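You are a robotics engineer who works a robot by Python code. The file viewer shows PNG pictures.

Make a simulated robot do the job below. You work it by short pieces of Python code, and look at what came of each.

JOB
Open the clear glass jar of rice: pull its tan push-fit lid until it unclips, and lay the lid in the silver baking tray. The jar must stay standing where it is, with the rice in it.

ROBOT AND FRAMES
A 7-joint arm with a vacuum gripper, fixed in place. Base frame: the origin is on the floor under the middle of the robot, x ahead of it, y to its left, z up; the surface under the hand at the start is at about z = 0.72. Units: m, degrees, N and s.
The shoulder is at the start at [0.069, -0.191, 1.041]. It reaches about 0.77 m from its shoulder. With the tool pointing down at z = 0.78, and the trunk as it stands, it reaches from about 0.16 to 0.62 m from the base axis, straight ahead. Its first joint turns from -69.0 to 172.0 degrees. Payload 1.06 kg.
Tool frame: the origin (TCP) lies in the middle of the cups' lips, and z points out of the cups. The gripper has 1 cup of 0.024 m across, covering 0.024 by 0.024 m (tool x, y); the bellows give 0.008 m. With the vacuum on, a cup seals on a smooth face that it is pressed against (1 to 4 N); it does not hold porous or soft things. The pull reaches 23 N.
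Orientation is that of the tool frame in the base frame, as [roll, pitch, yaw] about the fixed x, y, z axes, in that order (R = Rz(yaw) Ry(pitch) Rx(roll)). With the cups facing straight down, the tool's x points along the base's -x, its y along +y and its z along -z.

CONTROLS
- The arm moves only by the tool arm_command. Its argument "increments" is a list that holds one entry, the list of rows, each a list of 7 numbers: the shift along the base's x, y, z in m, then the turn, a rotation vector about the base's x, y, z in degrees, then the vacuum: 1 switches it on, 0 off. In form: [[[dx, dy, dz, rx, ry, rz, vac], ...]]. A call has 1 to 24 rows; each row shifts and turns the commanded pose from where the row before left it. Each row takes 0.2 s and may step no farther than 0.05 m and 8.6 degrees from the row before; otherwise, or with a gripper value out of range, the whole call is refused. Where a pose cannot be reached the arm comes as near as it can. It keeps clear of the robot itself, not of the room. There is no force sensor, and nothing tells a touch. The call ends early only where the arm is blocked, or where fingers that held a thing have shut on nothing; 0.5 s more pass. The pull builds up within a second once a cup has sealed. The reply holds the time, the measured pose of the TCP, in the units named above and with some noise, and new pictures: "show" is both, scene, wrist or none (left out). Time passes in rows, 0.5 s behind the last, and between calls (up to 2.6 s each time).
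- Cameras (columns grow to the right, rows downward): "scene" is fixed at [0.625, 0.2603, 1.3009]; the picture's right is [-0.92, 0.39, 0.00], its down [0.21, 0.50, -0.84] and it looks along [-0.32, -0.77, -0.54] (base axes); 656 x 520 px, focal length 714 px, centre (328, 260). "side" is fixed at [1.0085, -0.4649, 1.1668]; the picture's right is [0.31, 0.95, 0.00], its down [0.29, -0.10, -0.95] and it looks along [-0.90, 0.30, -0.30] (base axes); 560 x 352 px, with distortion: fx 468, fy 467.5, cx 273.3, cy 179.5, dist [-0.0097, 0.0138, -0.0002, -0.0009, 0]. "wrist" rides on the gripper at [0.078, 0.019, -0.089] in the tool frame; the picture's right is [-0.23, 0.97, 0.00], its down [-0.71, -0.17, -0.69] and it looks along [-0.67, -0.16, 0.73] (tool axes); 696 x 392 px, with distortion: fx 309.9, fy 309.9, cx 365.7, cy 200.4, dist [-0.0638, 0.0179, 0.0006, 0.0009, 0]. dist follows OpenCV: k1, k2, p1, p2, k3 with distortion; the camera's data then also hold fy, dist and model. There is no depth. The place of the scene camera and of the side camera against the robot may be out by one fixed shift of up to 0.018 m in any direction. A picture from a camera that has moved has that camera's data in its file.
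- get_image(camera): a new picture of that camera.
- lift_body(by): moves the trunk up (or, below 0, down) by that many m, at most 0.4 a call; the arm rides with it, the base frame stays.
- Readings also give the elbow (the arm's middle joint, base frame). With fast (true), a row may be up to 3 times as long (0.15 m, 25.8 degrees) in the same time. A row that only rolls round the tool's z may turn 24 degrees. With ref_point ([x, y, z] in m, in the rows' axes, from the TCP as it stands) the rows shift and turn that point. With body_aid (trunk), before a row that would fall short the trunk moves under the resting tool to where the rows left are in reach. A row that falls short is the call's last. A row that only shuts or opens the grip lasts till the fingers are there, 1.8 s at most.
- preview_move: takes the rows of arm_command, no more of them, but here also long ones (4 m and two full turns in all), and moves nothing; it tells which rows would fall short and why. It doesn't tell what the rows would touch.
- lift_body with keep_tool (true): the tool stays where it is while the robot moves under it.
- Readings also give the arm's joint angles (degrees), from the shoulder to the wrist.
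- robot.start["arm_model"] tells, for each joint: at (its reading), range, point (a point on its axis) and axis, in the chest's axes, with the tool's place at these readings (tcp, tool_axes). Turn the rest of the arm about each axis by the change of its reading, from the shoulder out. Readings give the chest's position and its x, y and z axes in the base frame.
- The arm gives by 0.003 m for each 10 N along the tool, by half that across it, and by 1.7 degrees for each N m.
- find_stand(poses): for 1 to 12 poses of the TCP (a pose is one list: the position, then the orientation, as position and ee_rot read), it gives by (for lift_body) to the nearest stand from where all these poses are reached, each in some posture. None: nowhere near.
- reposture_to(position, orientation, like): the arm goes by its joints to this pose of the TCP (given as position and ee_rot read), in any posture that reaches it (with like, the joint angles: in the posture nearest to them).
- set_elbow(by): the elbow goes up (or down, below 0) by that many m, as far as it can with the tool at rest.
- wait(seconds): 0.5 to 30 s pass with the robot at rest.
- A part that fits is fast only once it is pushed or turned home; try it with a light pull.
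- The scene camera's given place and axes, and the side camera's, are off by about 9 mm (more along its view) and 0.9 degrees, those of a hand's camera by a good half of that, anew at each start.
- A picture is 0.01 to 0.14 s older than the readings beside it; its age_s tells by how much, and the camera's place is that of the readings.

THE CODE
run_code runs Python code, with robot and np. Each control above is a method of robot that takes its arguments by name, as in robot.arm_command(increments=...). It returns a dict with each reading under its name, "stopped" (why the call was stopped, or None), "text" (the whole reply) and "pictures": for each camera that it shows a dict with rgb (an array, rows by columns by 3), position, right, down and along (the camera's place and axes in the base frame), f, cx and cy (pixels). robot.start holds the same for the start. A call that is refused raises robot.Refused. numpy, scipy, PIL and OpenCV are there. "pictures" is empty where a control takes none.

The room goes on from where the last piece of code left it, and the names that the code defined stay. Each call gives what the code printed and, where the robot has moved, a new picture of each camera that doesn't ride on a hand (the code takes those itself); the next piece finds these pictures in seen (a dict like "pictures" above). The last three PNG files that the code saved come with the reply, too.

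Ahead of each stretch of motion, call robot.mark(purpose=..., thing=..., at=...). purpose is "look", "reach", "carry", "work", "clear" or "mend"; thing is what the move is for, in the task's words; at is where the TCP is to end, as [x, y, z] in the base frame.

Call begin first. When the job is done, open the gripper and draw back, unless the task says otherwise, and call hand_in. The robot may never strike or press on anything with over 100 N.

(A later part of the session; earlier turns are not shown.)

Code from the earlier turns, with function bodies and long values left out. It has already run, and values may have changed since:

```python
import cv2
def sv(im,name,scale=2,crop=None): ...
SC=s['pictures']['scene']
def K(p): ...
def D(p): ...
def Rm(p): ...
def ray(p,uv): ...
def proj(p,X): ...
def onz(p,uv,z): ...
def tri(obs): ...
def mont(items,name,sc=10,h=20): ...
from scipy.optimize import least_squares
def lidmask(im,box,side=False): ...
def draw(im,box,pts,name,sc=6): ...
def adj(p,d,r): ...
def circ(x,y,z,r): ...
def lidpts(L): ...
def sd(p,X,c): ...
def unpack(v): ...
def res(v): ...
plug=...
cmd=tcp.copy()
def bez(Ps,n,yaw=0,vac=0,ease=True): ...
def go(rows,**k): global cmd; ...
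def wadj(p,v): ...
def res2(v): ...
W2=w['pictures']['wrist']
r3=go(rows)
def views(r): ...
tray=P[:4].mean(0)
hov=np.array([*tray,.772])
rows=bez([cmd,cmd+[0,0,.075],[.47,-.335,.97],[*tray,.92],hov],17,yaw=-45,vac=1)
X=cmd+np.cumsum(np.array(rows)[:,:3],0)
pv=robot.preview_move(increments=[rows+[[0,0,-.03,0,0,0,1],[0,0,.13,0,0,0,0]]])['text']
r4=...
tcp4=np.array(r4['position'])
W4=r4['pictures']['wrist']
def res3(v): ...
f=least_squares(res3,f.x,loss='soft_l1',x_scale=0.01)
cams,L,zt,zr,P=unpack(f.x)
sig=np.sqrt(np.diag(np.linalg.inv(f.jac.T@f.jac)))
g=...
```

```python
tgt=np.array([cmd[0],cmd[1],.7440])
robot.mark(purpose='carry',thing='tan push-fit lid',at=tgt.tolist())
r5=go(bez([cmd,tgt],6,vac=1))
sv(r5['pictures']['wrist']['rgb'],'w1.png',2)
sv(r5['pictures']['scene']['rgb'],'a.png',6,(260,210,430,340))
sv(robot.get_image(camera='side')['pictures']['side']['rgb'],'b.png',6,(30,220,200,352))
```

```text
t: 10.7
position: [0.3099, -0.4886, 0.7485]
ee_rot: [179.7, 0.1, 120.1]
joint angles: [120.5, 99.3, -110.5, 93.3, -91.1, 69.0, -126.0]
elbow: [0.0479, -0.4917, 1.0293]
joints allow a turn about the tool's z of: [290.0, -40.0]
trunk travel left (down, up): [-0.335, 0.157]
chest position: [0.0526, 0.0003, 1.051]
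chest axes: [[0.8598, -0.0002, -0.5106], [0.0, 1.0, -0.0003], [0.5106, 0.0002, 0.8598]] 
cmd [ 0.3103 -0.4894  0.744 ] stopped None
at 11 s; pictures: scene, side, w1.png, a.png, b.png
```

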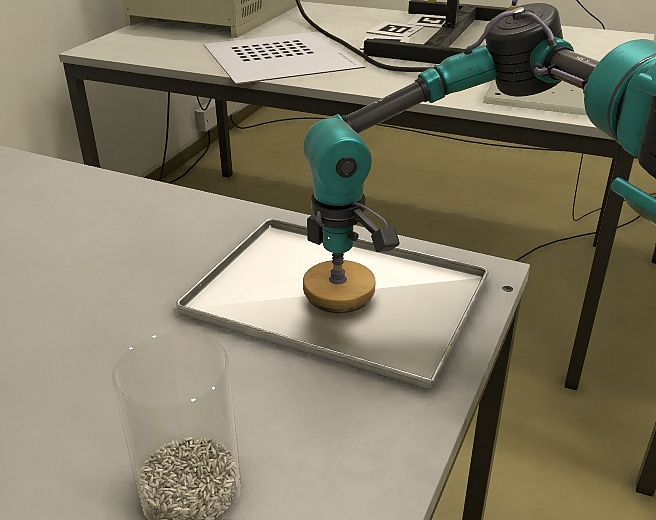

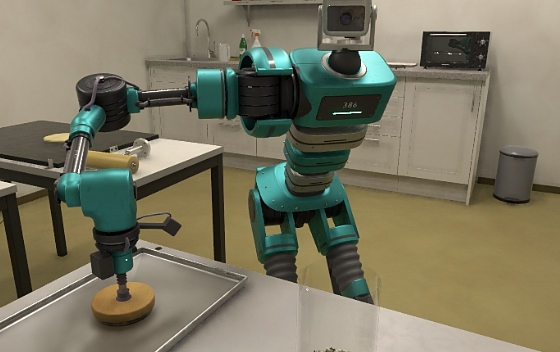

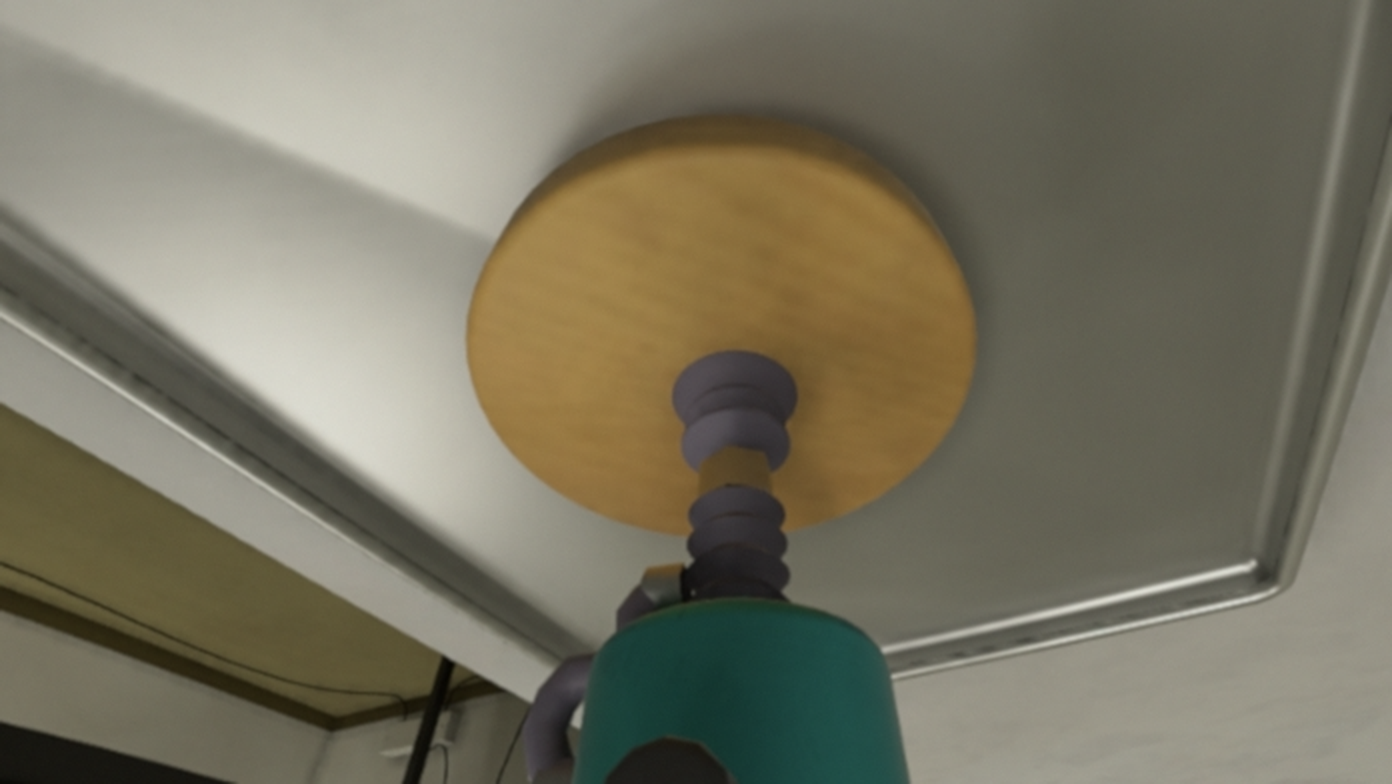

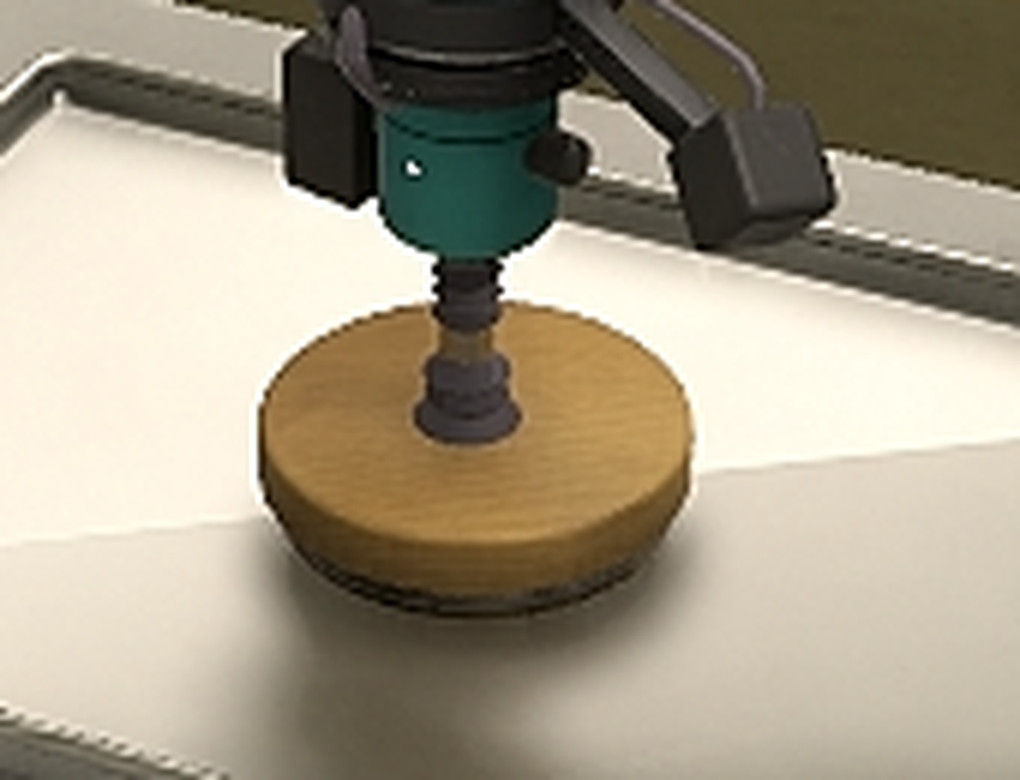

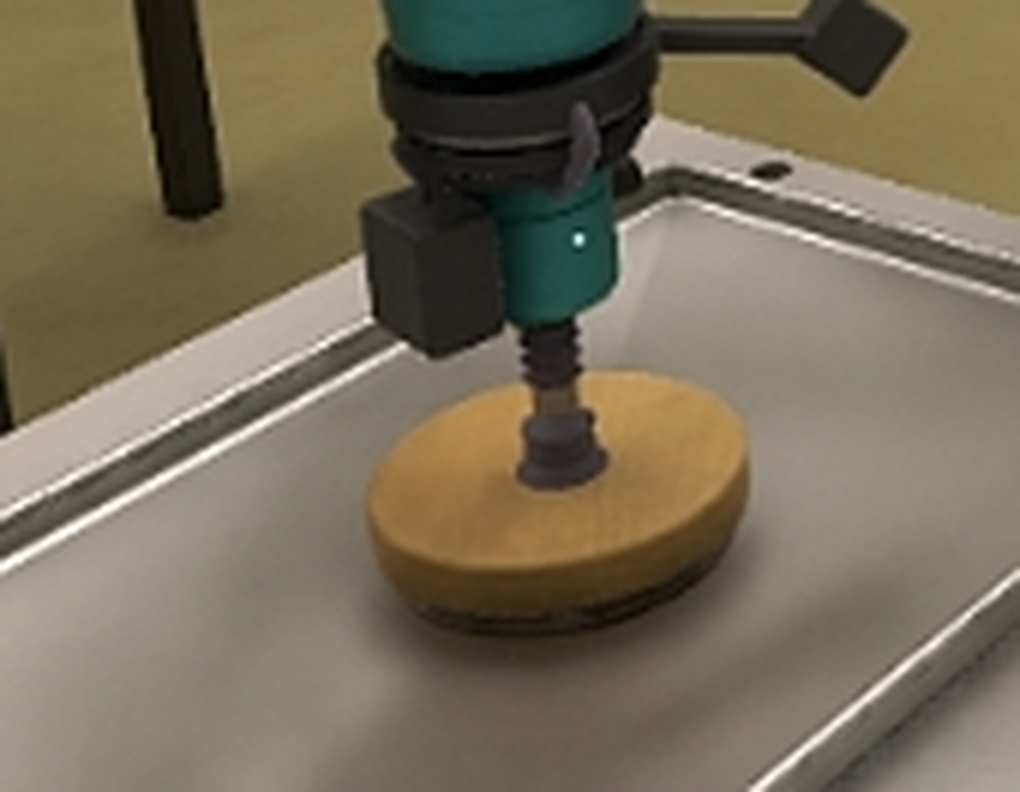

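```python
tgt=cmd+[0,0,.13]
robot.mark(purpose='clear',thing='tan push-fit lid',at=tgt.tolist())
r6=go([[0,0,0,0,0,0,0]]*3+bez([cmd,tgt],7,vac=0))
sv(r6['pictures']['wrist']['rgb'],'w1.png',2)
sv(r6['pictures']['scene']['rgb'],'a.png',2)
a=cv2.cvtColor(np.asarray(SC['rgb']).astype(np.uint8),cv2.COLOR_RGB2GRAY).astype(np.float32)
b=cv2.cvtColor(np.asarray(r6['pictures']['scene']['rgb']).astype(np.uint8),cv2.COLOR_RGB2GRAY).astype(np.float32)
print('jar shift px',cv2.phaseCorrelate(a[424:520,126:254].copy(),b[424:520,126:254].copy()),'tray',cv2.phaseCorrelate(a[340:404,400:464].copy(),b[340:404,400:464].copy()))
```

```text
t: 13.6
position: [0.3101, -0.4871, 0.8742]
ee_rot: [179.7, 0.1, 120.1]
joint angles: [127.8, 103.0, -91.9, 97.5, -90.8, 94.7, -125.6]
elbow: [0.0324, -0.4905, 1.0342]
joints allow a turn about the tool's z of: [290.0, -40.0]
trunk travel left (down, up): [-0.335, 0.157]
chest position: [0.0522, 0.0008, 1.0501]
chest axes: [[0.859, 0.0, -0.5119], [0.0, 1.0, 0.0], [0.5119, 0.0, 0.859]] 
cmd [ 0.3103 -0.4894  0.874 ] stopped None
jar shift px ((0.0597402401279723, 0.09358818206048625), 0.8474831775141259) tray ((0.09927257854361926, 0.03214557528559325), 0.8333298750221729)
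at 14 s; pictures: scene, side, w1.png, a.png
```

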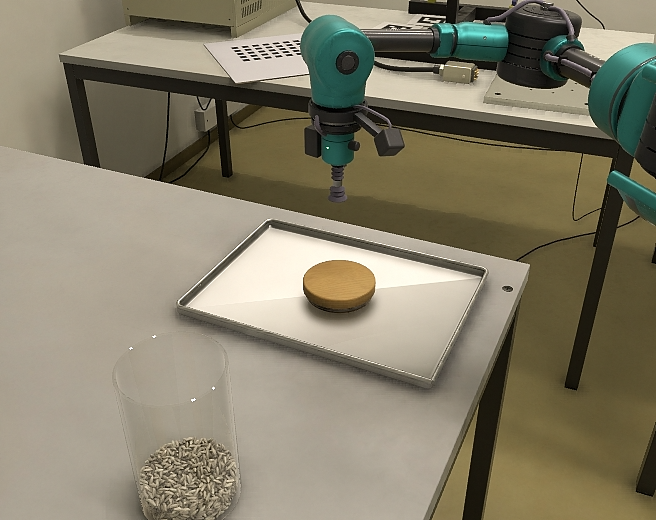

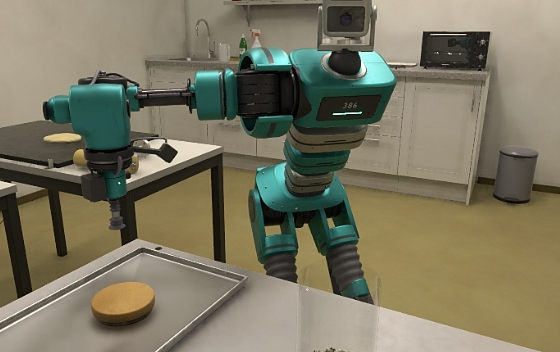

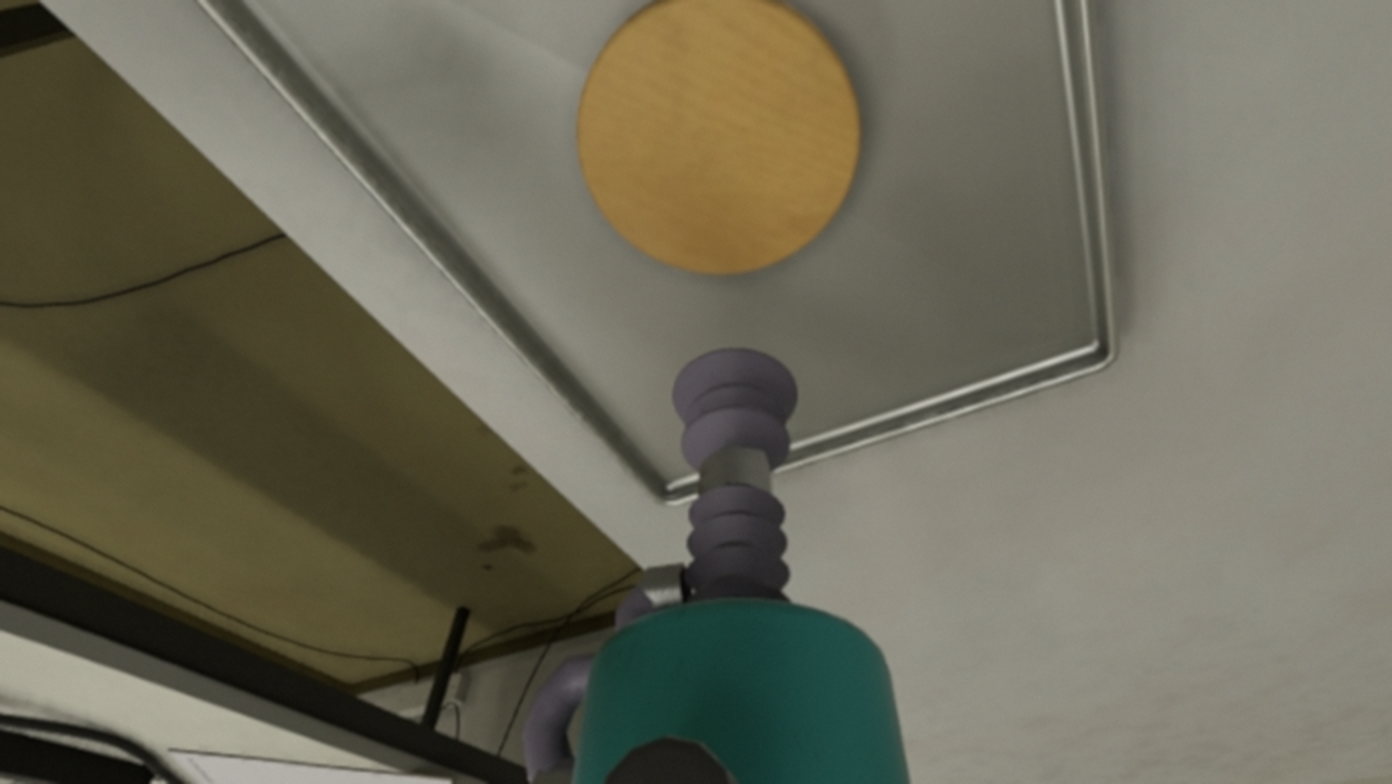

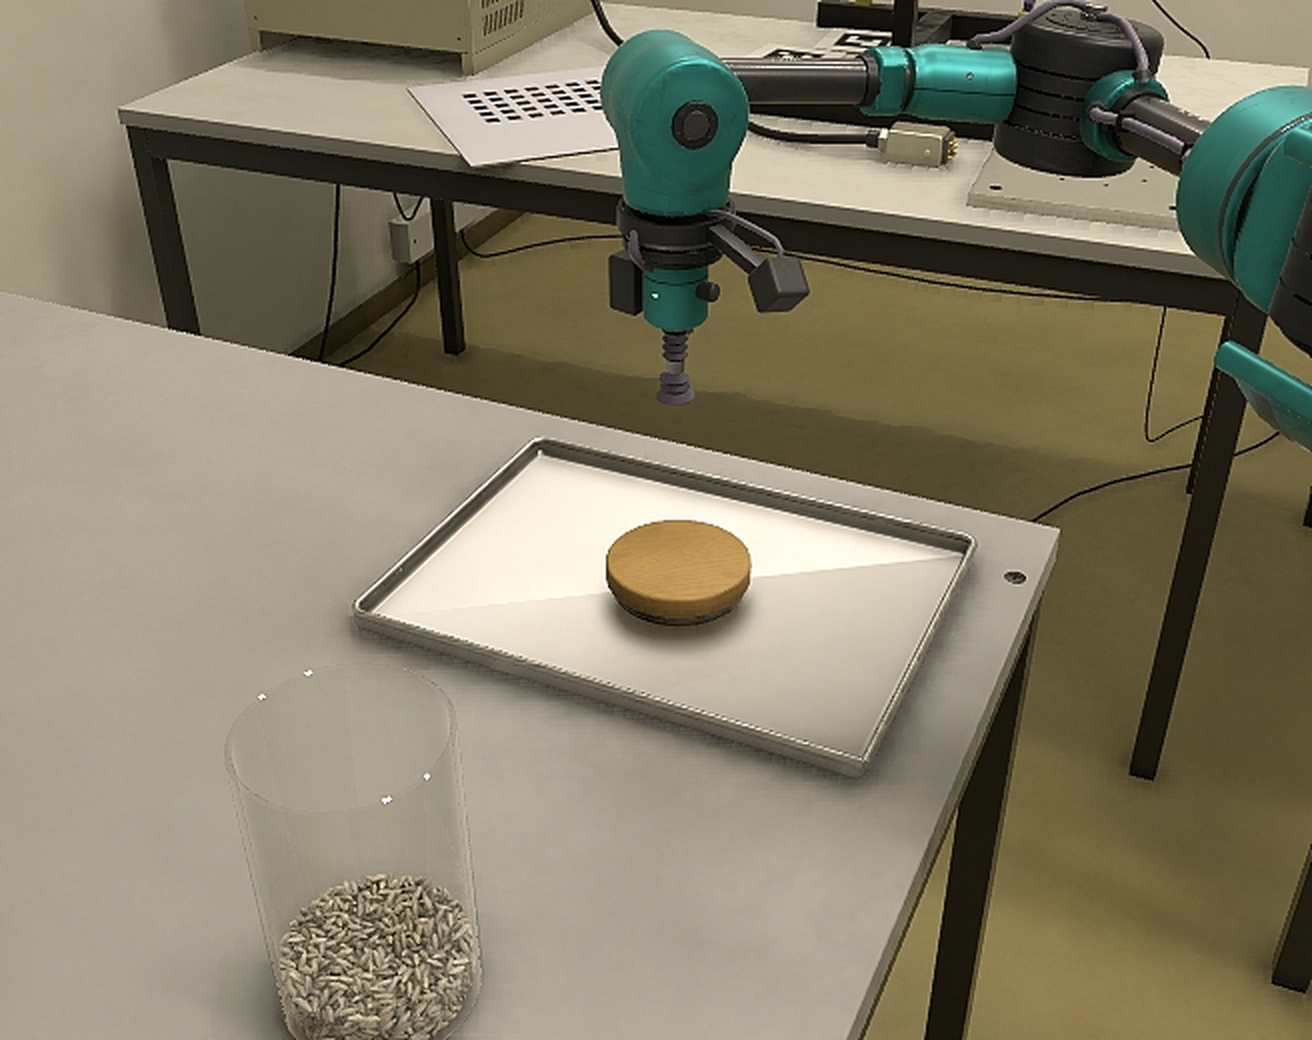

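Request:
hand_in()

```text
Handed in.
```

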